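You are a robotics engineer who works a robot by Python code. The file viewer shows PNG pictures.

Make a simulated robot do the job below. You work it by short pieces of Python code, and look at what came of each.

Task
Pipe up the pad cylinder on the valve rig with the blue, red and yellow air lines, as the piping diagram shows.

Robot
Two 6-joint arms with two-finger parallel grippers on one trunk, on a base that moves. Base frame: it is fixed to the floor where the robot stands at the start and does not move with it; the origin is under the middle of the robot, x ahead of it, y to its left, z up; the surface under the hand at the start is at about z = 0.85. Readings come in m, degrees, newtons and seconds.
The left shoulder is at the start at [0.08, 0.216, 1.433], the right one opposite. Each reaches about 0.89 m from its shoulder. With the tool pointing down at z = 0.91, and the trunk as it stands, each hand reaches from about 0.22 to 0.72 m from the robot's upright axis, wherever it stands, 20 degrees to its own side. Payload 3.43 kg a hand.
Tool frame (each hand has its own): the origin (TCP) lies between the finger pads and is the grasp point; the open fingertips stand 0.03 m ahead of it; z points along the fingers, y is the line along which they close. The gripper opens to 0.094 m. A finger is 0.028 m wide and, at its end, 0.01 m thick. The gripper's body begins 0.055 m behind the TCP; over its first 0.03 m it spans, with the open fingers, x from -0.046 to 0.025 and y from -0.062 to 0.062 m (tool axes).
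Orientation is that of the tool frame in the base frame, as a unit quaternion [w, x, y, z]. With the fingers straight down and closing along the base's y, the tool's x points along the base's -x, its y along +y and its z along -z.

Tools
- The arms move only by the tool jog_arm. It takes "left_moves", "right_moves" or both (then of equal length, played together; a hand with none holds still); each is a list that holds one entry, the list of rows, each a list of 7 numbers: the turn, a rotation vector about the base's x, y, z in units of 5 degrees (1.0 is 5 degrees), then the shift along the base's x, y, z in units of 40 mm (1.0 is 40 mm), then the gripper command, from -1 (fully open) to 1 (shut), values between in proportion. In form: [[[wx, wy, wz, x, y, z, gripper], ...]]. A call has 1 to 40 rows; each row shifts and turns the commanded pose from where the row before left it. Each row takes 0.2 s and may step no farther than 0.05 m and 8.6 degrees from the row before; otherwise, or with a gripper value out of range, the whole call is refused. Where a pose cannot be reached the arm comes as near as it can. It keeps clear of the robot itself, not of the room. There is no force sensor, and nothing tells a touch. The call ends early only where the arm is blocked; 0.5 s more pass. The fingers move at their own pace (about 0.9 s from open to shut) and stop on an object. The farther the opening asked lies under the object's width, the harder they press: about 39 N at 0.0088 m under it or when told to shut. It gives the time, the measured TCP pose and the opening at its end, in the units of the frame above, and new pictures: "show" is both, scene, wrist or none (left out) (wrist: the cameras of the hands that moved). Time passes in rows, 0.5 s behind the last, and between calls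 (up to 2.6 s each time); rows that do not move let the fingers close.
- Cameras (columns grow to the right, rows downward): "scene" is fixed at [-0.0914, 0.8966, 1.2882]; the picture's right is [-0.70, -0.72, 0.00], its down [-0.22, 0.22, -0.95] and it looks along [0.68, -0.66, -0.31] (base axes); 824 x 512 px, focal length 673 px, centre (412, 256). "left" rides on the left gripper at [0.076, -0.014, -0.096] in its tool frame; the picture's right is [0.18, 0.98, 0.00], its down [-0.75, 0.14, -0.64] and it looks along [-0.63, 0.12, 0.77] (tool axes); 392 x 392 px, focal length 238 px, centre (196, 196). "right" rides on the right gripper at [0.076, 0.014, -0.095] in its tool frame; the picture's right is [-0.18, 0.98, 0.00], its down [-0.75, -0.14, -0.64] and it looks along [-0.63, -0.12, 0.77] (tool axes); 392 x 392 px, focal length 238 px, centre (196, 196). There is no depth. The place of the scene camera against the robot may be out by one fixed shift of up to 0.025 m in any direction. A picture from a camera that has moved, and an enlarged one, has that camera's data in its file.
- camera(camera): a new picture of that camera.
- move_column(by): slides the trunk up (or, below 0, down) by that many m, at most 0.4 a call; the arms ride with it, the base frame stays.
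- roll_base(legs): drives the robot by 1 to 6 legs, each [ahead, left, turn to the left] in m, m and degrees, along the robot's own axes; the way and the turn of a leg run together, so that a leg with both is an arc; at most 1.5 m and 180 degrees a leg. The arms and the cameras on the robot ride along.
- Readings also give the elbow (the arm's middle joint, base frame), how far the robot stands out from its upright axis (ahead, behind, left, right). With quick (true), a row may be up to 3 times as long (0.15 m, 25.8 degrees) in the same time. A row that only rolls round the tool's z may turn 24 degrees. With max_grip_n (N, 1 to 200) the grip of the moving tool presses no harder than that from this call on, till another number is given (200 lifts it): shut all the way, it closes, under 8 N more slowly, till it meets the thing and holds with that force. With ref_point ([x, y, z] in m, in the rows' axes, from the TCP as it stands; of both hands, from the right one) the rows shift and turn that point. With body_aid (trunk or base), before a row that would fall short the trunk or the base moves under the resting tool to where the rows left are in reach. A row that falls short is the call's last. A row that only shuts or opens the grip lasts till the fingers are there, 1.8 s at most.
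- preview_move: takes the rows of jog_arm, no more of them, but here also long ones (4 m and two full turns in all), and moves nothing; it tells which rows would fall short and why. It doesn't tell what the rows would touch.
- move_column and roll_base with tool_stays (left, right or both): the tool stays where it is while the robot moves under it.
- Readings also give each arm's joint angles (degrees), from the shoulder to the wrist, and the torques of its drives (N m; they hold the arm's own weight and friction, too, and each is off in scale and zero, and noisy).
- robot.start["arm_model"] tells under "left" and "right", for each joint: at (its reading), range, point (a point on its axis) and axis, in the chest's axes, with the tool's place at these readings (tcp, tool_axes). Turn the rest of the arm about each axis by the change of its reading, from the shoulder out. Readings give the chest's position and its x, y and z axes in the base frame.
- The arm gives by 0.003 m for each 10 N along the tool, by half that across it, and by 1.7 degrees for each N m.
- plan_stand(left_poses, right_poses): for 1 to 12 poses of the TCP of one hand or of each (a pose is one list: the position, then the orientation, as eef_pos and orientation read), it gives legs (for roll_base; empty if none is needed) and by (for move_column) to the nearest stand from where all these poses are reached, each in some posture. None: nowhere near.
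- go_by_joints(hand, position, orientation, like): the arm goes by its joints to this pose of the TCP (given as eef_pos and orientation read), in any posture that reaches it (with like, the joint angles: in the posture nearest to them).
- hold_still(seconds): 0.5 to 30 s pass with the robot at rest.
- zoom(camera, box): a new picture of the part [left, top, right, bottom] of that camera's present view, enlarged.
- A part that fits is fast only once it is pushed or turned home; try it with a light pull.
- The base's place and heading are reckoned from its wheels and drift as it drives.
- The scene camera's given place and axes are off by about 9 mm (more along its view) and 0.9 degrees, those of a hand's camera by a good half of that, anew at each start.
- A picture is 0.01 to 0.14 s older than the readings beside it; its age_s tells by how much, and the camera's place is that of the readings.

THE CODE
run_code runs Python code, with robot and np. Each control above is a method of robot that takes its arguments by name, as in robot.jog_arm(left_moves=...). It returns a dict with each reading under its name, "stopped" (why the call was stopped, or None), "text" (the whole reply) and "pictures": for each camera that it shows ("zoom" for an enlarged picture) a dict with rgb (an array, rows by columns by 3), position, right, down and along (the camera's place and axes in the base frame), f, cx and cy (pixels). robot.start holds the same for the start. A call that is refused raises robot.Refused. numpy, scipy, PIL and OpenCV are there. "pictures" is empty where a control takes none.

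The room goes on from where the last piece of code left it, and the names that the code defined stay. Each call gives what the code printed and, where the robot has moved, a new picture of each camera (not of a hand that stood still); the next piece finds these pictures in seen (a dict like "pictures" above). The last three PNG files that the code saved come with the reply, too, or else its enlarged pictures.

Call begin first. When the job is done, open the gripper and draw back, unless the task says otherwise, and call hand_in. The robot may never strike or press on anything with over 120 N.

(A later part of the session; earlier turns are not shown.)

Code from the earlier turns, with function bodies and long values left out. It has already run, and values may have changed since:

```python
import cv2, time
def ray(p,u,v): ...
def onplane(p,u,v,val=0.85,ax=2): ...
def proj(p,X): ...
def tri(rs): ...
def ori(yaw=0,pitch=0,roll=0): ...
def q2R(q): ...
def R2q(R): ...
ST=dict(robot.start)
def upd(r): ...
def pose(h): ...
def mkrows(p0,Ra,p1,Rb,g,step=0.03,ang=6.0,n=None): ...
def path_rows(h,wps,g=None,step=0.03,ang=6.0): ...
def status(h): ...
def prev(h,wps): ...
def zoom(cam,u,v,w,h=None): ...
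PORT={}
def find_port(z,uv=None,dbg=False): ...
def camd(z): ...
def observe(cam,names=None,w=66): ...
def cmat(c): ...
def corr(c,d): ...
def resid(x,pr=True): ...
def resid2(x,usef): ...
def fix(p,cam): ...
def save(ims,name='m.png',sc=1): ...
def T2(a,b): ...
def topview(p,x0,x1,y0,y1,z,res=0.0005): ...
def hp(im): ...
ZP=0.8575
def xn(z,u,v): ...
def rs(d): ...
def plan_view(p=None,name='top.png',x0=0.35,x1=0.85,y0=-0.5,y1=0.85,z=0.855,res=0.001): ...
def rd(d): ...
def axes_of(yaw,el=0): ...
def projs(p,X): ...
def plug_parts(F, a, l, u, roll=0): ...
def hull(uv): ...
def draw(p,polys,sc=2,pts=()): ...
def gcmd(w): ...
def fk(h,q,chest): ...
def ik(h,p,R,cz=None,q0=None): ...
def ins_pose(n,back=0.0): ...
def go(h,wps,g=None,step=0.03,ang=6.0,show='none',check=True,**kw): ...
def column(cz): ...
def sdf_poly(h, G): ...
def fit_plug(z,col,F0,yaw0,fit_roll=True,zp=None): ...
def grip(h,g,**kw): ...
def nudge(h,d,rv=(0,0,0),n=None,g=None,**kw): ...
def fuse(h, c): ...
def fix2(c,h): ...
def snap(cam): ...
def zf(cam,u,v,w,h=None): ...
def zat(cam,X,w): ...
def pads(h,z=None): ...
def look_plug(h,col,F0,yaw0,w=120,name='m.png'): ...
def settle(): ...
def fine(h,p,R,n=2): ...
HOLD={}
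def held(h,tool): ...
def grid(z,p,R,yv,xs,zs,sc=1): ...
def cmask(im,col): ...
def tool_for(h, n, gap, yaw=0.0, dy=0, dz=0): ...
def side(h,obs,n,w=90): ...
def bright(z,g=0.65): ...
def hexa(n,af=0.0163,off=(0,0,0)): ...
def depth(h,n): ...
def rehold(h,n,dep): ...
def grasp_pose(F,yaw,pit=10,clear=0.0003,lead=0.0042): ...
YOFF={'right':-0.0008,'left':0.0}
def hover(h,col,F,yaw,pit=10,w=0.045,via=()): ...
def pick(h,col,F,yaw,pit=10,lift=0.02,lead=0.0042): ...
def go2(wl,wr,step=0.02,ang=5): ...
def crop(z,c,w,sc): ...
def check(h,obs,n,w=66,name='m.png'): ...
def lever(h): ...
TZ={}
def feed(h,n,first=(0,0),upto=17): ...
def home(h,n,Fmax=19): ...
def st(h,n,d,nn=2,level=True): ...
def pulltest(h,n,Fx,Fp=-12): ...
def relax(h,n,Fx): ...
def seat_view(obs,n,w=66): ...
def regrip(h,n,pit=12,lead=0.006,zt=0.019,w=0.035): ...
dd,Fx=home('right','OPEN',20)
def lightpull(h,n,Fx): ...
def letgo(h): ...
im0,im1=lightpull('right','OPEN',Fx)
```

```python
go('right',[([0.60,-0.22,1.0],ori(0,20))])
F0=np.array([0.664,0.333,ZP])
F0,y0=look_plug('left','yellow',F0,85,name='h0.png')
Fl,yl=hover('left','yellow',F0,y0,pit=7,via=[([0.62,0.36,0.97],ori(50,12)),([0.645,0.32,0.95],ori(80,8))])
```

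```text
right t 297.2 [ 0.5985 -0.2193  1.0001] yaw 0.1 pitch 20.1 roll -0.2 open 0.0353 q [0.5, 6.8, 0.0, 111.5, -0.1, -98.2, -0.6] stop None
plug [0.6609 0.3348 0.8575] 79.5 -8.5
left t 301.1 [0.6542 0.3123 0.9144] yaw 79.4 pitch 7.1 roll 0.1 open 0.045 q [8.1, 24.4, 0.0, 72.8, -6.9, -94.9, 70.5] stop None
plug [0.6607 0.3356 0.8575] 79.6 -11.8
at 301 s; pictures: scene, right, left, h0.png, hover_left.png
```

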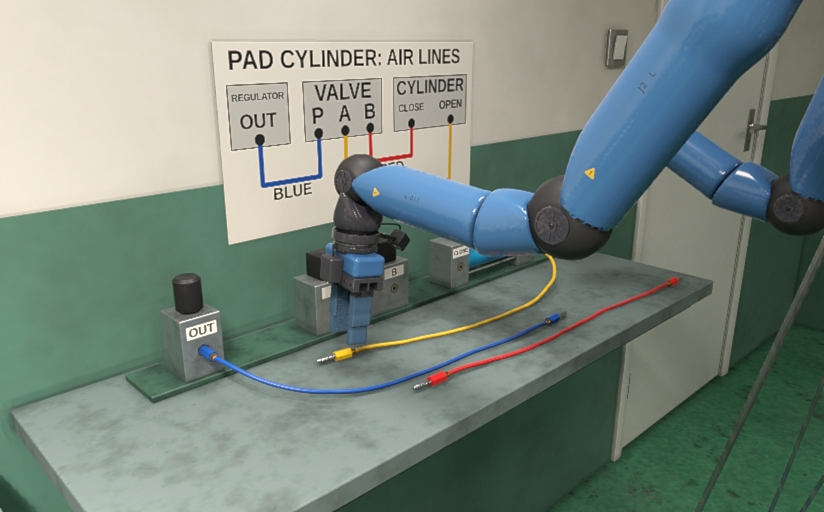

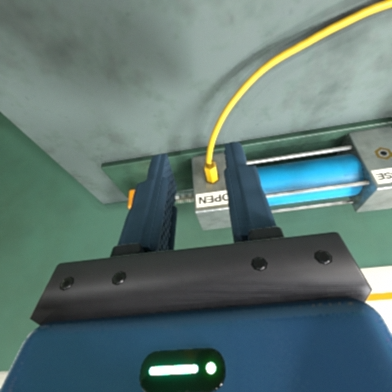

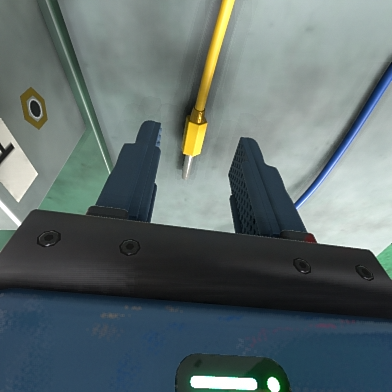

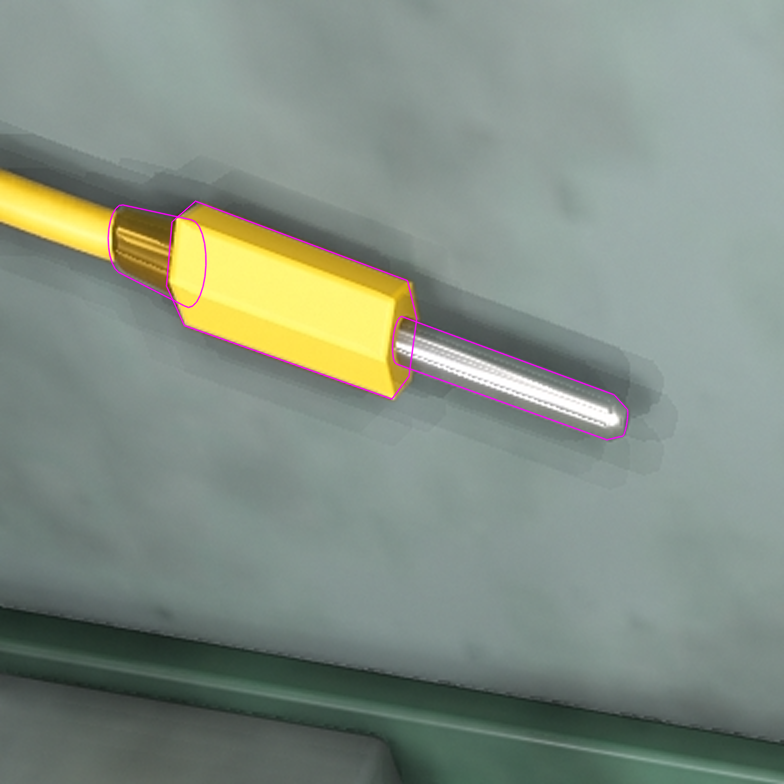

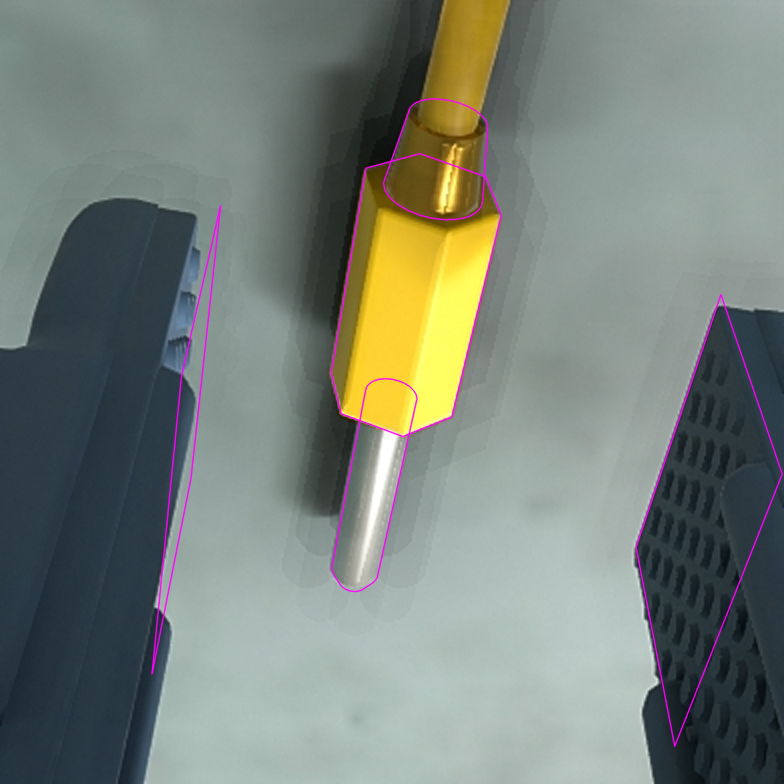

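```python
pick('left','yellow',Fl,yl,pit=6,lift=0.02,lead=0.0035)
```

```text
left t 302.0 [0.6575 0.3159 0.8868] yaw 79.9 pitch 6.1 roll 0.1 open 0.045 q [8.8, 25.6, 0.0, 66.1, -5.8, -90.0, 70.9] stop None
fine [-0.7  1.6 -3.4] [-0.15 -0.18 -0.21]
left t 302.8 [0.6562 0.3178 0.8854] yaw 79.3 pitch 5.7 roll -0.1 open 0.045 q [9.3, 25.3, 0.0, 66.3, -5.4, -89.4, 70.0] stop None
fine [ 0.6 -0.2 -3.4] [0.24 0.15 0.37]
left t 303.7 [0.6572 0.3178 0.8821] yaw 79.8 pitch 6.2 roll -0.1 open 0.045 q [9.0, 25.5, 0.0, 65.3, -5.8, -88.6, 70.8] stop None
before closing: off target mm [-0.1 -1.3  1.4] F [0.6611 0.339  0.8575] 79.64154470089922 roll -14.06339652116789
HOLD (array([-0.0189, -0.001 ,  0.0282]), array([-0.9941,  0.    ,  0.1083]))
left t 305.1 [0.6571 0.3177 0.883 ] yaw 79.8 pitch 6.3 roll -0.0 open 0.0131 q [9.0, 25.5, 0.0, 65.3, -5.9, -88.7, 70.7] stop None
left t 306.0 [0.6567 0.3169 0.9024] yaw 79.8 pitch 6.3 roll -0.0 open 0.0131 q [9.0, 25.3, 0.0, 69.3, -5.8, -92.4, 70.3] stop None
at 306 s; pictures: scene, left, m.png
```

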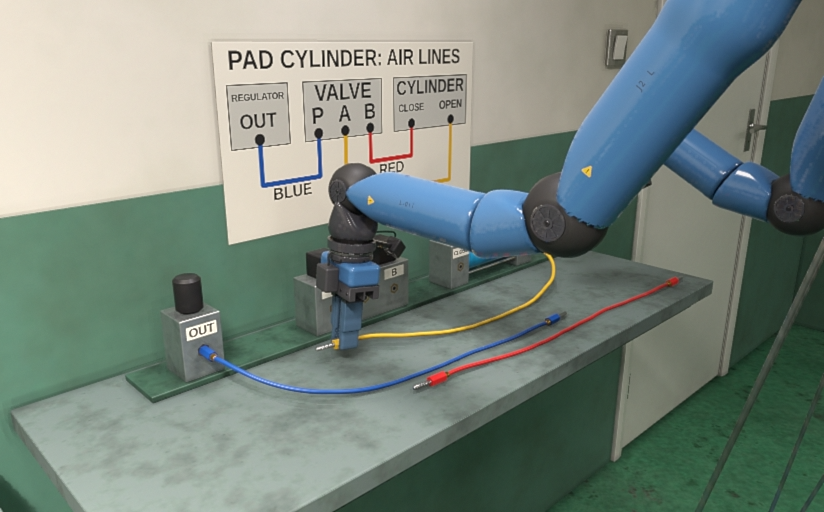

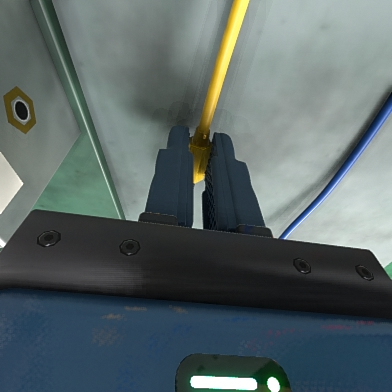

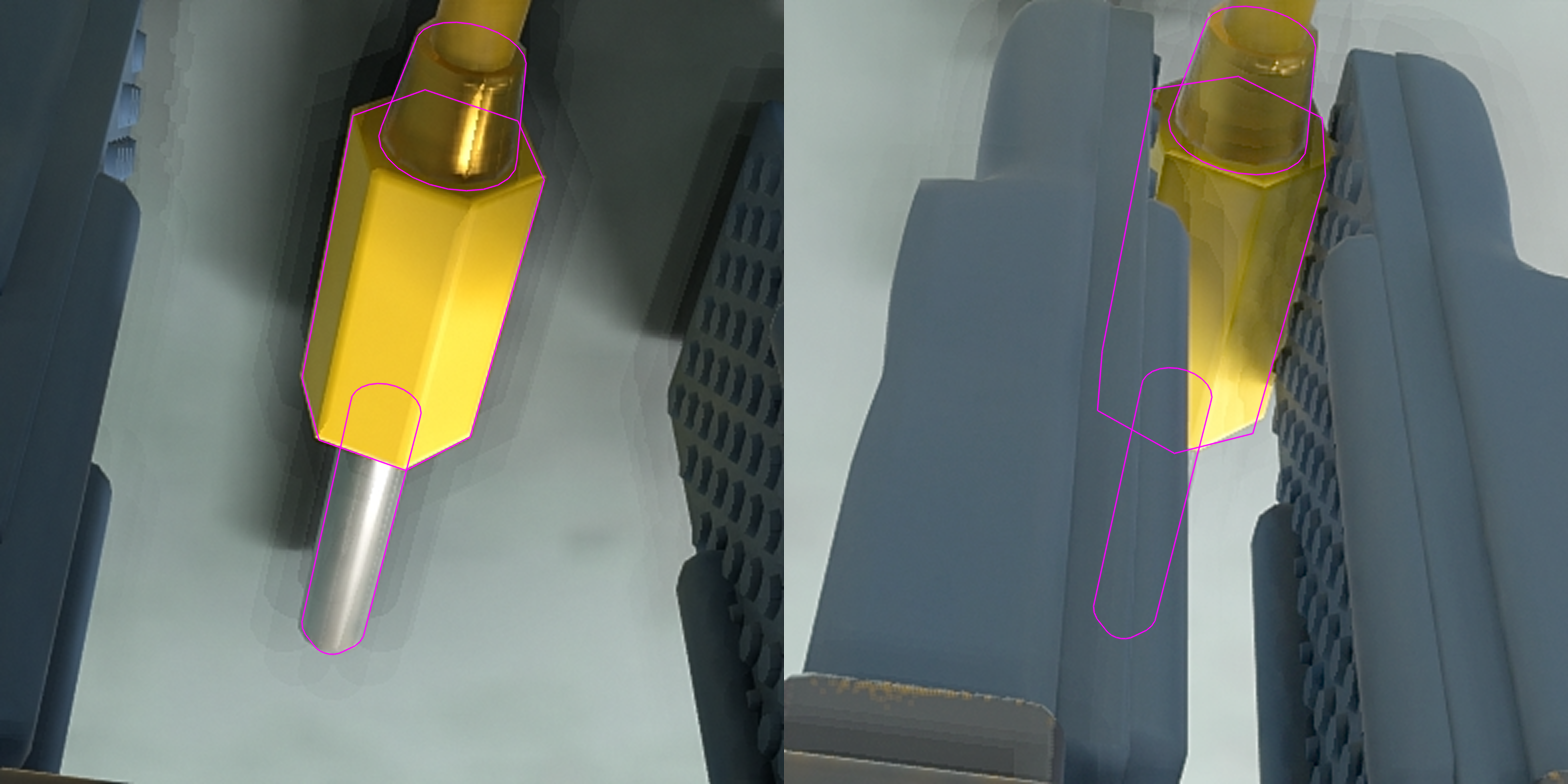

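```python
p,R=tool_for('left','A',0.012); print(p,ik('left',p,R))
go('left',[([0.66,0.27,0.92],ori(50,6)),([0.663,0.225,p[2]],ori(12,6)),(p,R)],step=0.012,ang=5)
p,R=tool_for('left','A',0.005); fine('left',p,R); settle()
zs,zo,tool=check('left','scene','A',name='c11.png')
```

```text
[0.6671 0.2173 0.9271] (array([  0.,  23.,   0.,  77.,   0., -94.,  -0.]), 0.0, array([0.326, 0.216, 1.11 ]))
left t 309.7 [0.6681 0.2176 0.9265] yaw -0.0 pitch 6.2 roll 0.0 open 0.0131 q [0.3, 22.9, 0.0, 77.5, 0.1, -94.1, -0.4] stop None
fine [ 5.5 -0.3 -0.2] [ 0.07 -0.    0.05]
left t 310.4 [0.673  0.2156 0.9263] yaw 0.1 pitch 6.1 roll -0.1 open 0.0131 q [0.2, 23.8, 0.0, 75.9, 0.1, -93.5, -0.2] stop None
model tip - port (mm) [-6.7 -0.5 -0.5] axis [ 1.      0.0018 -0.0003]
at 311 s; pictures: scene, left, c11.png
```

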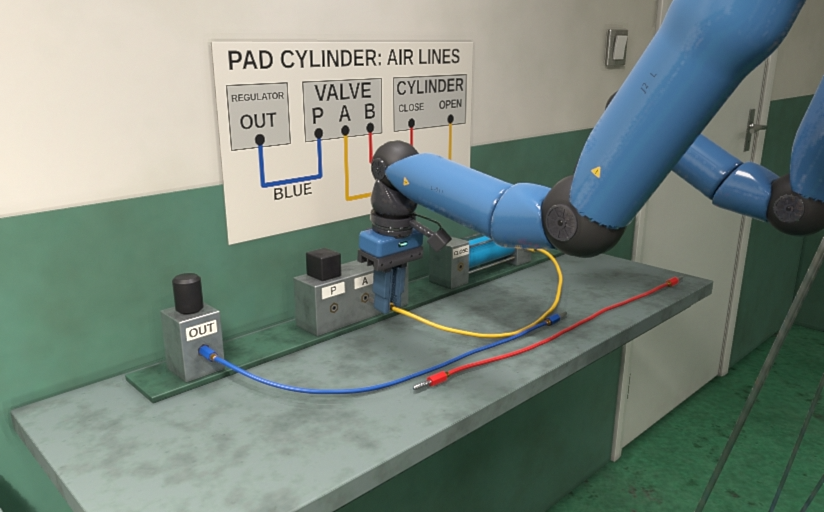

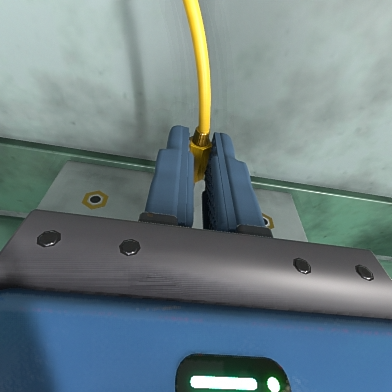

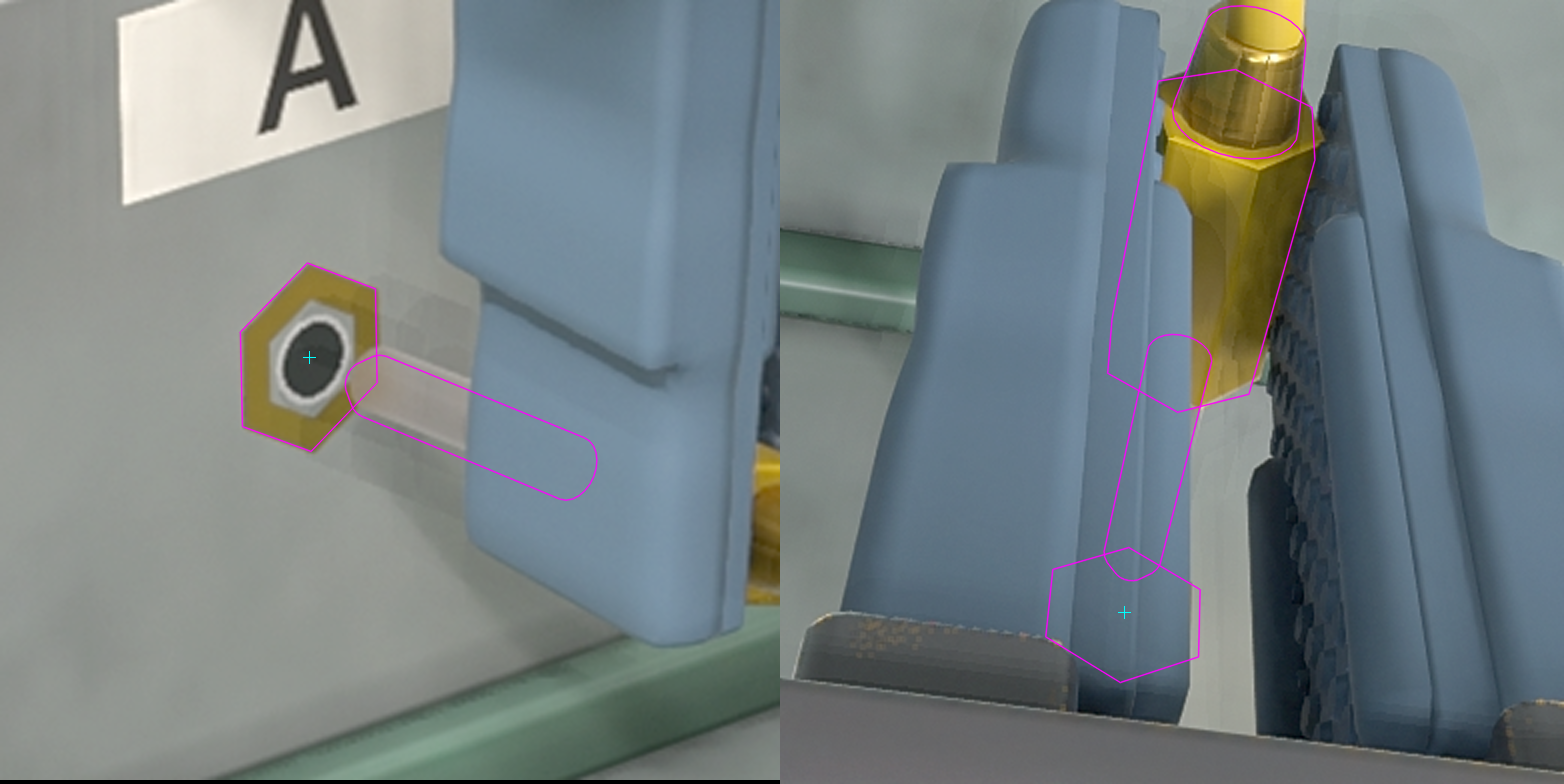

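```python
def neighbour(h,n,m):
    z=zat(h,PORT[m],66); b=find_port(z,proj(z,PORT[m]))
    if b is None: print('not found'); return None
    X=onplane(z,b[1][0],b[1][1],PORT[m][0]+0.0001,0); e=(X-PORT[m])*1000
    d=depth(h,n)-e; print('seen',m,'off',np.round(e,1),'-> tip vs',n,np.round(d,1)); return d
neighbour('left','A','B')
nudge('left',[0.003,-0.0002,0],n=2); settle()
neighbour('left','A','B')
zs,zo,tool=check('left','scene','A',name='c12.png')
```

```text
seen B off [ 0.1 -1.3 -0.5] -> tip vs A [-6.8  0.7 -0.1]
left t 311.6 [0.6762 0.2165 0.9262] yaw 0.1 pitch 6.2 roll -0.1 open 0.0131 q [0.2, 24.4, 0.0, 75.0, 0.1, -93.2, -0.1] stop None
seen B off [ 0.1 -0.3 -0. ] -> tip vs A [-2.9 -0.1 -0.4]
model tip - port (mm) [-2.8 -0.4 -0.4] axis [ 1.      0.0024 -0.0002]
at 312 s; pictures: scene, left, c12.png
```

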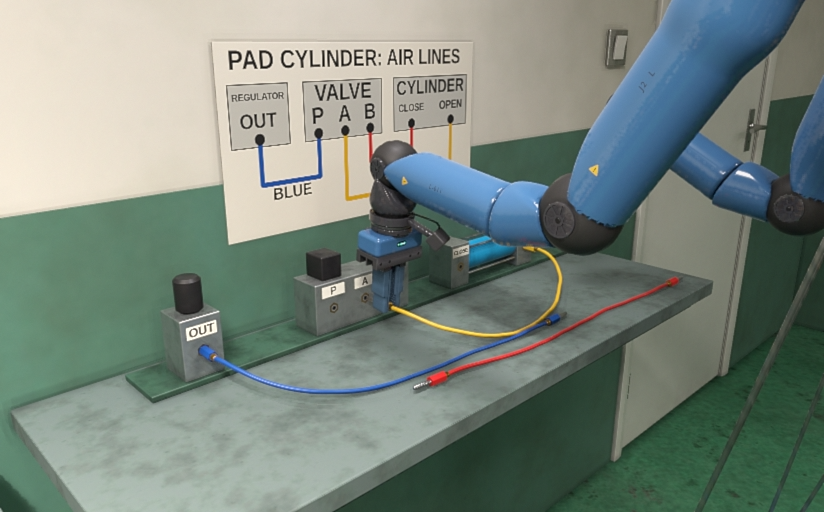

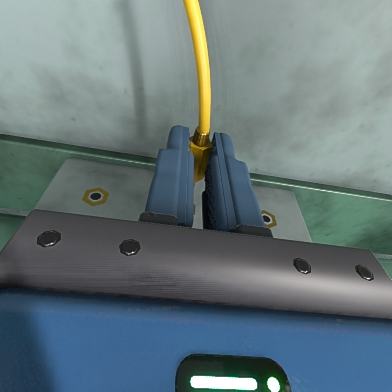

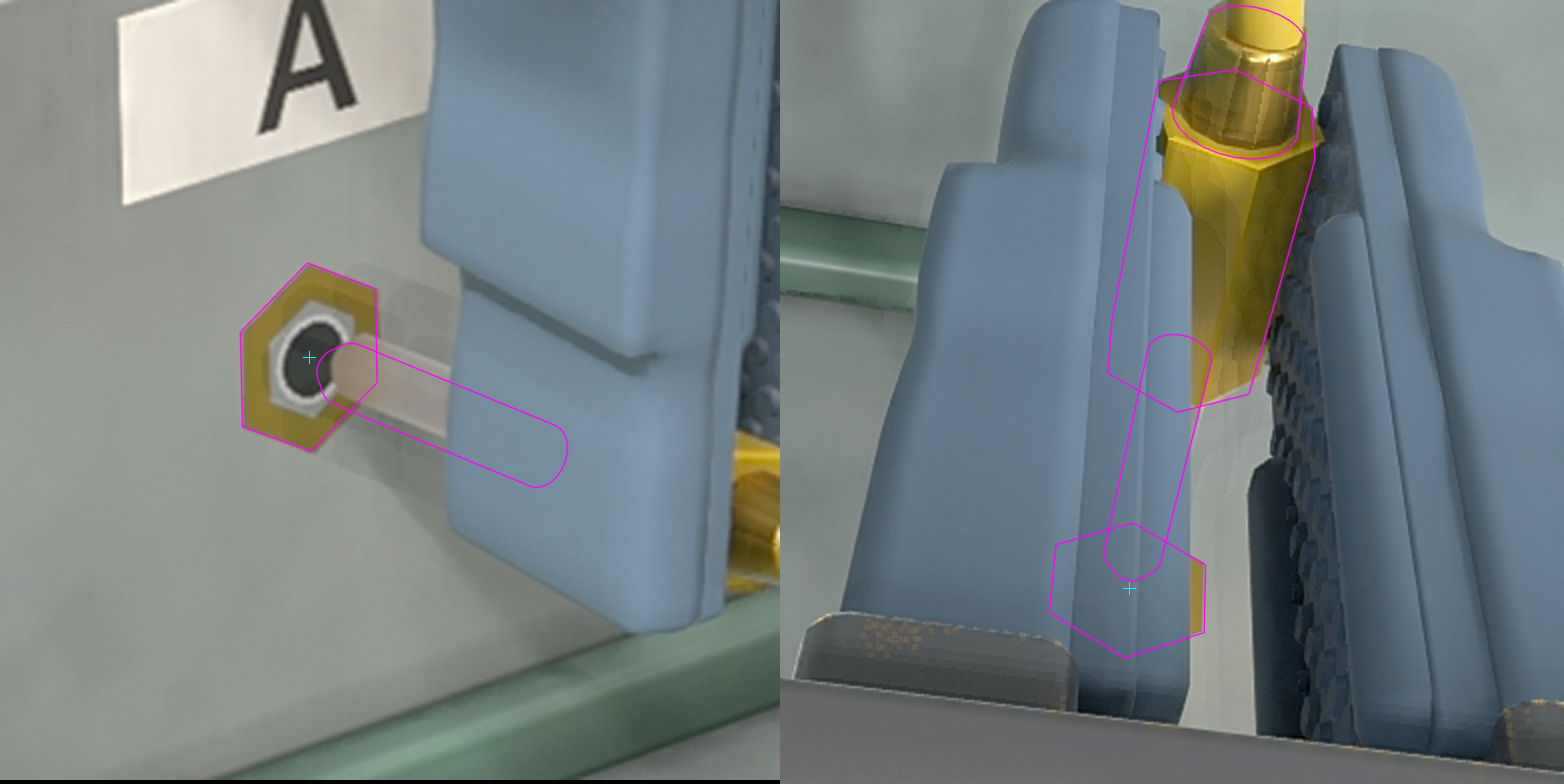

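```python
HOLD['left']=(HOLD['left'][0]+np.array([0.0011,0,-0.0009]),HOLD['left'][1])
dd,Fx=feed('left','A',(0.0,-0.0006))
if dd[0]>15:
    dd,Fx=home('left','A',18)
    im0,im1=lightpull('left','A',Fx)
    save([im0,im1],'c13.png',1.5)
else: zs,zo,tool=check('left','scene','A',name='c13.png')
```

```text
lever 0.22899828645761738
  step [ 5.   0.  -0.6] depth [ 1.1 -1.   0.4] el -0.0 tq 13.03 0.09 0.1 F~ 0.0 open 0.0131 None
  step [4. 0. 0.] depth [ 4.1 -0.6  0.2] el -0.4 tq 16.87 0.04 0.65 F~ 2.4 open 0.0131 None
  step [4. 0. 0.] depth [ 9.1 -0.  -0.2] el -0.4 tq 16.48 0.21 1.15 F~ 4.6 open 0.0131 None
  step [4. 0. 0.] depth [11.1 -0.1 -0. ] el 0.0 tq 17.67 0.26 1.19 F~ 4.8 open 0.0131 None
  step [4. 0. 0.] depth [15.7 -0.3 -0.7] el -0.2 tq 18.12 0.22 1.11 F~ 4.5 open 0.0131 None
  step [4. 0. 0.] depth [18.1 -0.4 -0.9] el -0.1 tq 19.02 0.35 1.47 F~ 6.0 open 0.0131 None
  step [3. 0. 0.] depth [20.   1.1 -0.5] el -0.3 tq 20.2 -0.01 2.08 F~ 8.7 open 0.0131 None
  step [3. 0. 0.] depth [19.7  0.3 -0.6] el -0.5 tq 21.42 -0.19 3.04 F~ 12.9 open 0.0131 None
  step [3. 0. 0.] depth [24.9 -0.1 -0.5] el -0.0 tq 20.46 0.13 2.46 F~ 10.3 open 0.0131 None
  step [3. 0. 0.] depth [28.6 -1.  -0.1] el -0.1 tq 21.51 0.15 2.4 F~ 10.1 open 0.0131 None
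  step [3. 0. 0.] depth [31.1 -0.5 -0.8] el -0.0 tq 21.36 0.09 2.62 F~ 11.0 open 0.0131 None
  step [3. 0. 0.] depth [31.7  0.2 -1.3] el -0.3 tq 23.02 0.16 3.7 F~ 15.7 open 0.0131 None
  step [3. 0. 0.] depth [31.6  0.1 -1.3] el -0.4 tq 25.88 0.24 4.7 F~ 20.1 open 0.0131 None
  step [-6.  0.  0.] depth [32.1 -0.1 -1.1] el -0.0 tq 22.32 0.34 3.11 F~ 13.2 open 0.0131 None
  step [-6.  0.  0.] depth [30.9  0.5 -0.9] el 0.8 tq 16.75 0.35 0.51 F~ 1.8 open 0.0131 None
  step [-1.5  0.   0. ] depth [30.8  0.5 -0.9] el 0.9 tq 16.3 0.14 -0.03 F~ -0.5 open 0.0131 None
  step [-1.5  0.   0. ] depth [31.  -0.3 -1.3] el 0.3 tq 14.93 -0.16 -0.68 F~ -3.4 open 0.0131 None
  step [-1.5  0.   0. ] depth [31.3  0.2 -0.9] el 0.7 tq 13.46 0.07 -1.63 F~ -7.5 open 0.013 None
light pull -7.5 N: depth 31.6 -> 31.3
  step [10.  0.  0.] depth [30.6  0.4  0.2] el -0.5 tq 20.74 0.09 1.8 F~ 7.5 open 0.013 None
  step [3. 0. 0.] depth [30.8 -0.1 -0.5] el -1.0 tq 24.38 -0.03 3.73 F~ 15.8 open 0.0127 None
  step [-6.  0.  0.] depth [31.1  0.2 -0.7] el 0.2 tq 19.3 0.1 1.52 F~ 6.3 open 0.0127 None
  step [-3.4  0.   0. ] depth [30.8 -0.3 -0.2] el 0.6 tq 14.85 0.05 -0.17 F~ -1.1 open 0.0127 None
at 330 s; pictures: scene, left, c13.png
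```

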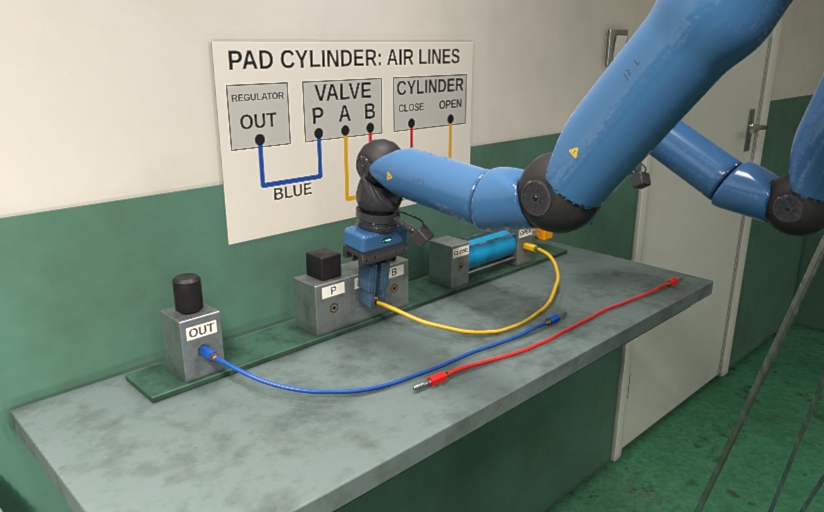

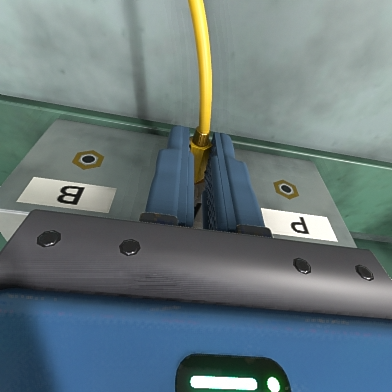

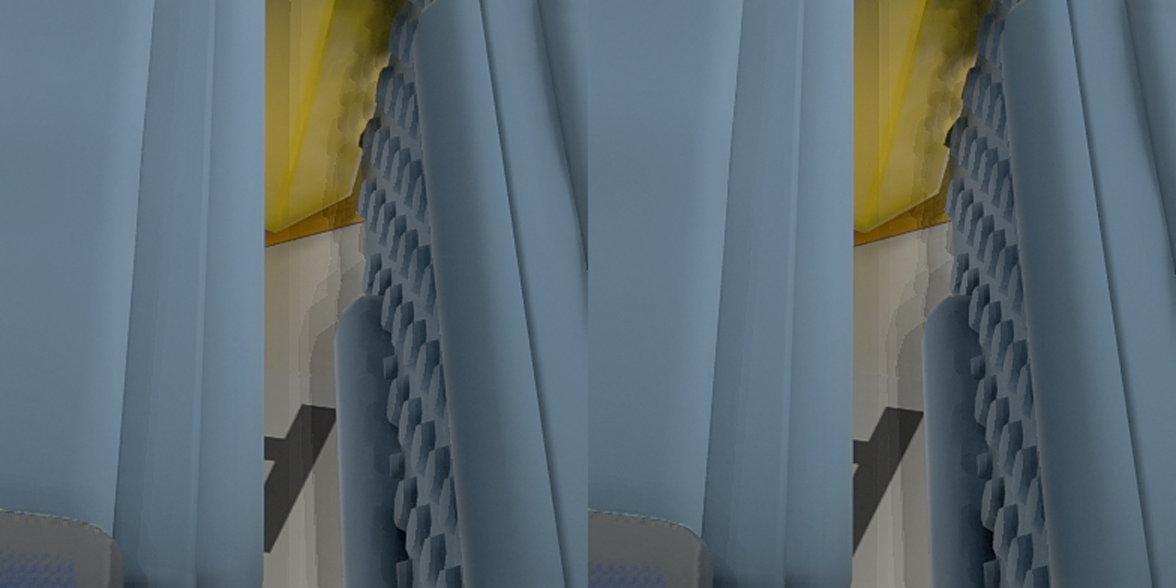

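```python
letgo('left')
save([seat_view('scene','A'),seat_view('left','A')],'c14.png')
go('left',[([0.60,0.18,0.99],ori(-20,15))])
plan_view()
```

```text
left t 331.6 [0.7095 0.2181 0.9265] yaw 0.1 pitch 6.9 roll -0.0 open 0.0347 q [0.1, 30.1, 0.0, 65.6, 0.0, -88.9, 0.0] stop None
left t 332.6 [0.7017 0.2169 0.9461] yaw 0.1 pitch 6.9 roll -0.0 open 0.0347 q [0.1, 28.8, 0.0, 71.3, 0.0, -93.2, 0.0] stop None
left t 334.0 [0.6721 0.2175 0.9899] yaw 0.1 pitch 6.9 roll -0.0 open 0.0347 q [0.1, 25.0, 0.0, 85.7, 0.0, -103.8, 0.0] stop None
left t 335.3 [0.5994 0.1788 0.9925] yaw -20.0 pitch 14.9 roll 0.1 open 0.0347 q [-2.7, 10.1, 0.0, 106.8, 4.4, -102.6, -15.9] stop None
at 335 s; pictures: scene, left, c14.png, top.png
```

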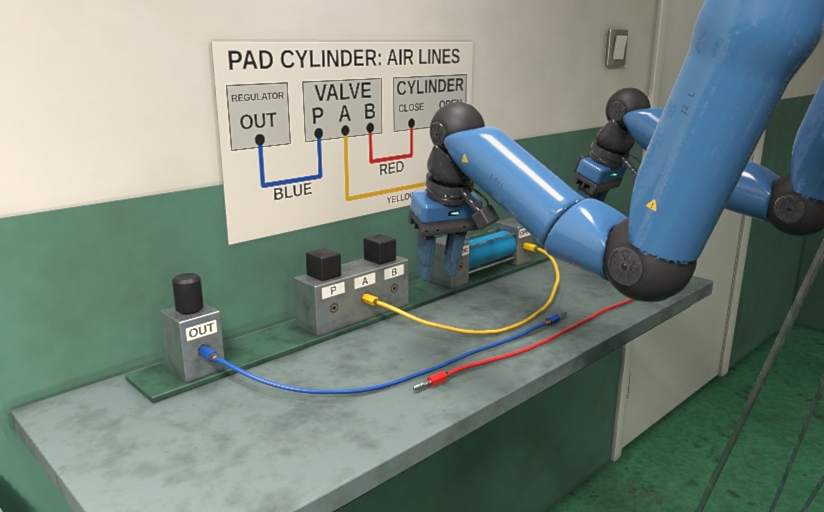

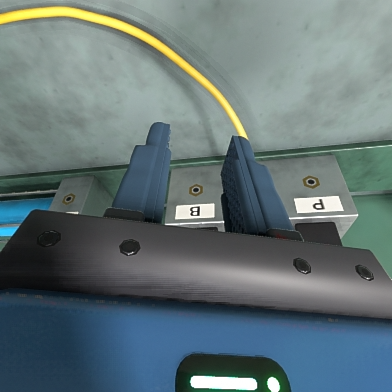

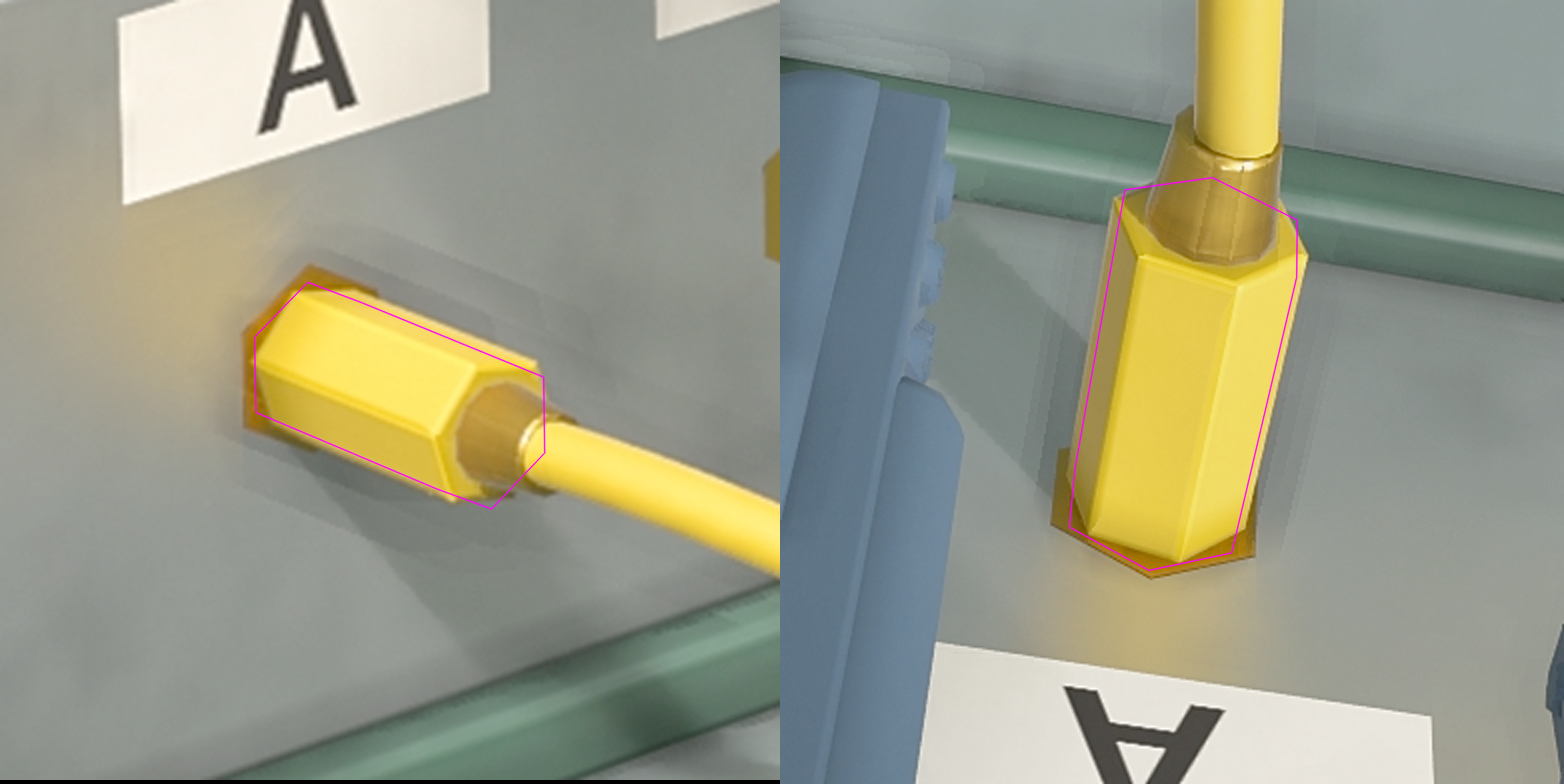

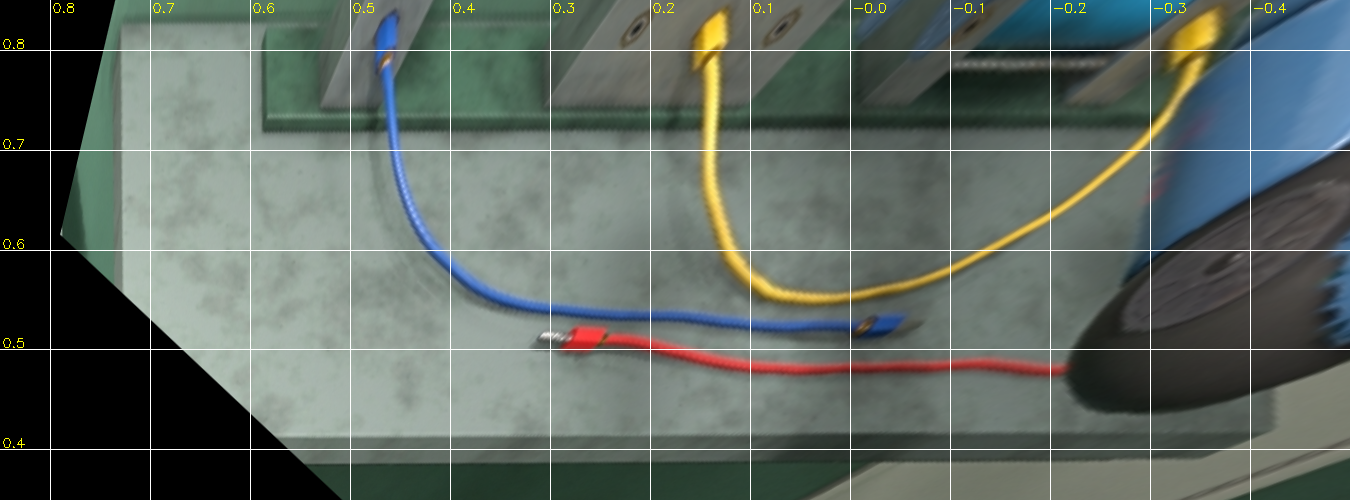

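```python
column(1.45)
Fr,yr=hover('right','red',np.array([0.468,-0.359,ZP]),-90,pit=8,via=[([0.52,-0.31,0.95],ori(-60,12))])
pick('right','red',Fr,yr,pit=8,lift=0.012)
go('right',[([0.48,-0.352,0.895],ori(-60,8)),([0.53,-0.365,0.895],ori(-20,8)),([0.585,-0.368,0.895],ori(-5,8))],step=0.015,ang=5)
plan_view()
```

```text
chest [0.0712, 0.001, 1.4472] None
right t 340.1 [ 0.4657 -0.339   0.9193] yaw -89.8 pitch 7.7 roll 0.1 open 0.0456 q [16.8, -4.0, 0.0, 107.6, -7.6, -101.2, 71.4] stop None
plug [ 0.4673 -0.3608  0.8575] -89.8 2.9
right t 341.2 [ 0.4694 -0.3376  0.8858] yaw -89.8 pitch 7.7 roll -0.1 open 0.0456 q [16.5, -3.9, 0.0, 101.9, -7.5, -95.6, 72.4] stop None
fine [-1.9  0.4 -1.8] [-0.28 -0.02 -0.3 ]
right t 341.8 [ 0.4681 -0.3364  0.8849] yaw -90.3 pitch 8.6 roll 0.0 open 0.0456 q [16.0, -4.4, 0.0, 102.0, -8.2, -95.2, 73.4] stop None
fine [ 0.1 -1.8 -3.2] [0.55 0.03 0.19]
right t 342.5 [ 0.467  -0.3386  0.8831] yaw -90.2 pitch 7.7 roll -0.1 open 0.0456 q [16.9, -4.2, 0.0, 101.4, -7.4, -94.9, 72.7] stop None
before closing: off target mm [-0.6 -0.9  0.5] F [ 0.4675 -0.3599  0.8575] -89.93532923695574 roll 2.0466941000690486
HOLD (array([-0.0177, -0.0008,  0.0281]), array([-0.9907,  0.    ,  0.136 ]))
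right t 344.2 [ 0.4674 -0.3385  0.8835] yaw -90.2 pitch 7.8 roll 0.0 open 0.0134 q [16.8, -4.2, 0.0, 101.4, -7.5, -95.0, 72.7] stop None
right t 345.0 [ 0.4674 -0.3392  0.8941] yaw -90.2 pitch 7.8 roll 0.0 open 0.0134 q [16.7, -4.0, 0.0, 103.4, -7.5, -97.0, 72.5] stop None
right t 349.1 [ 0.5867 -0.3681  0.8948] yaw -4.7 pitch 7.6 roll 0.2 open 0.0134 q [20.2, 12.5, 0.0, 83.7, 2.3, -88.8, -15.4] stop None
at 349 s; pictures: scene, right, left, hover_right.png, m.png, top.png
```

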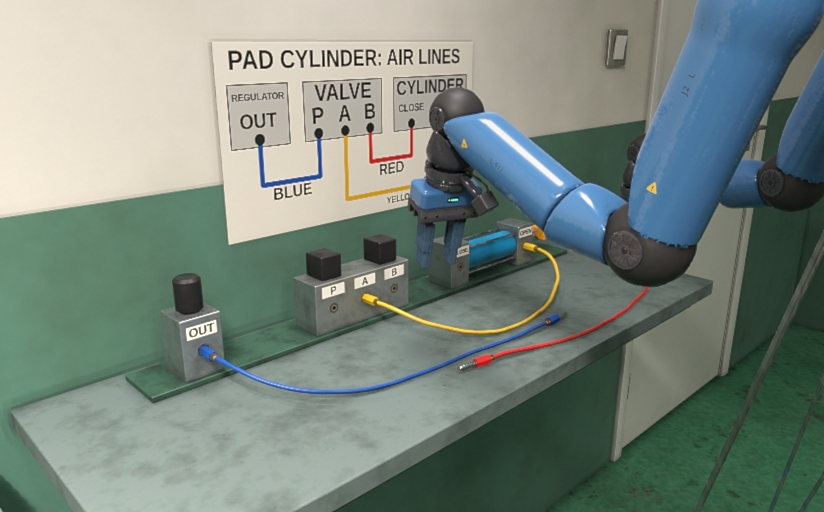

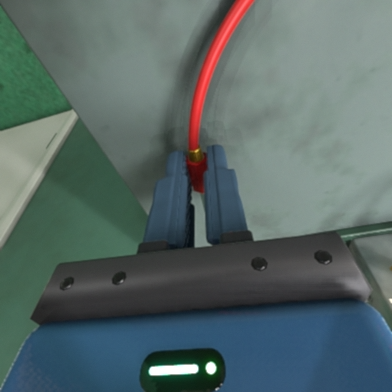

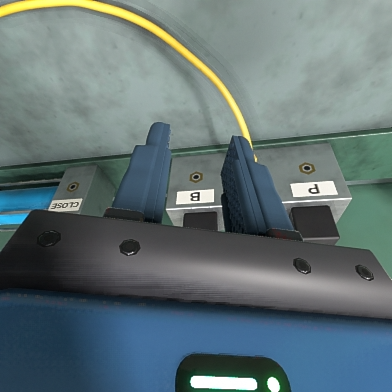

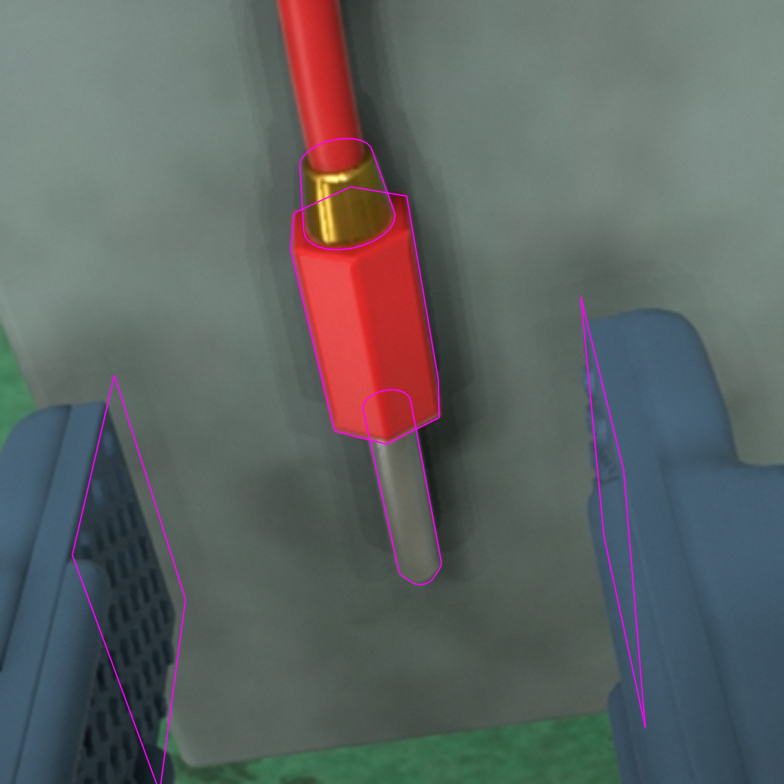

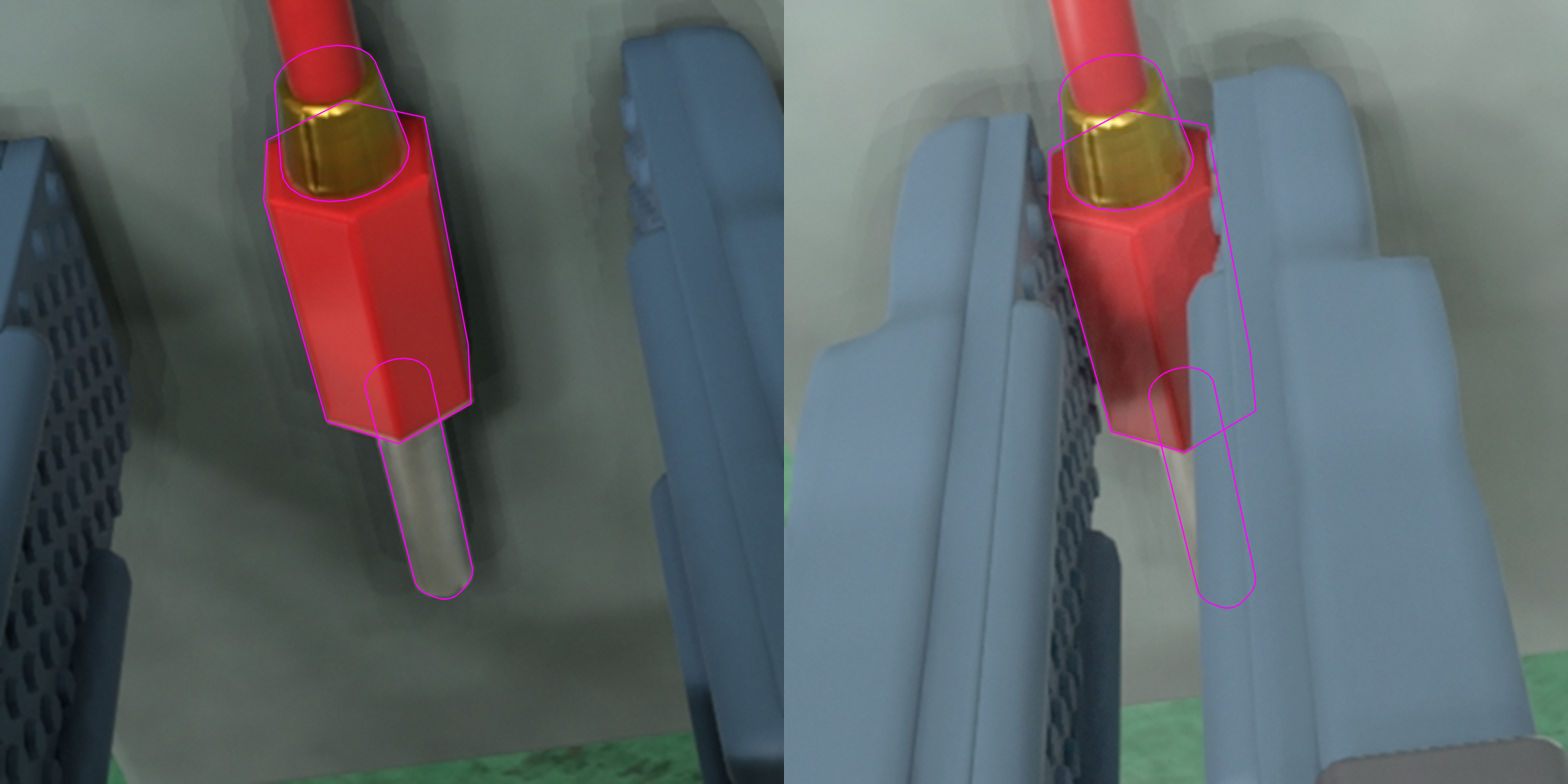

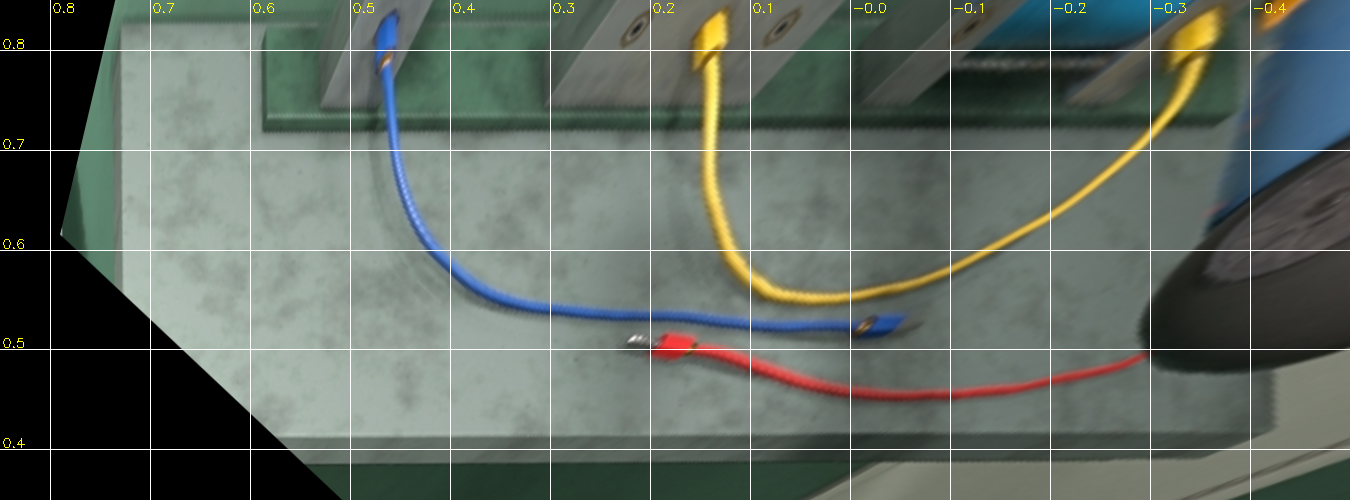

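```python
go('right',[([0.595,-0.345,0.893],ori(-45,8))],step=0.01,ang=4)
go('right',[([0.595,-0.345,0.883],ori(-45,8))],step=0.004)
Fh,ah,_,_=held('right',snap('right')['tool'])
grip('right',gcmd(0.022)); grip('right',gcmd(0.04))
nudge('right',[0,0,0.04],n=4)
Fh[2]=ZP; Fr,yr=look_plug('right','red',Fh,-45,name='h1.png')
go('right',[([0.58,-0.30,0.99],ori(-10,18))])
Fb,yb=hover('left','blue',np.array([0.522,-0.042,ZP]),-90,pit=6,w=0.034,via=[([0.55,0.05,0.96],ori(-70,10))])
```

```text
right t 352.0 [ 0.5934 -0.3451  0.8901] yaw -44.9 pitch 8.2 roll -0.2 open 0.0134 q [14.3, 12.9, 0.0, 82.4, -4.4, -88.4, 30.5] stop None
right t 352.7 [ 0.5957 -0.3431  0.8847] yaw -45.4 pitch 8.1 roll 0.2 open 0.0134 q [14.3, 12.9, 0.0, 81.1, -4.0, -87.0, 31.1] stop None
right t 353.7 [ 0.5961 -0.343   0.8847] yaw -45.4 pitch 8.1 roll 0.3 open 0.0223 q [14.3, 13.0, 0.0, 81.1, -4.0, -87.0, 31.1] stop None
right t 354.7 [ 0.5954 -0.3436  0.8842] yaw -45.4 pitch 8.1 roll 0.2 open 0.0405 q [14.4, 13.0, 0.0, 81.1, -4.0, -87.1, 31.0] stop None
right t 355.9 [ 0.5957 -0.3433  0.9256] yaw -45.4 pitch 8.1 roll 0.3 open 0.0405 q [14.4, 13.2, 0.0, 88.2, -4.0, -94.2, 30.5] stop None
plug [ 0.6093 -0.3601  0.8575] -41.1 3.0
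right t 357.8 [ 0.5804 -0.3001  0.9891] yaw -9.7 pitch 18.2 roll -0.4 open 0.0405 q [11.2, 4.9, 0.0, 109.1, 0.0, -95.8, -1.4] stop None
left t 360.9 [ 0.5209 -0.0205  0.918 ] yaw -89.8 pitch 5.8 roll -0.2 open 0.0347 q [-30.3, 11.7, 0.0, 89.0, 5.2, -97.9, -58.7] stop None
plug [ 0.5173 -0.028   0.8575] -87.5 5.6
at 361 s; pictures: scene, right, left, h1.png, hover_left.png
```

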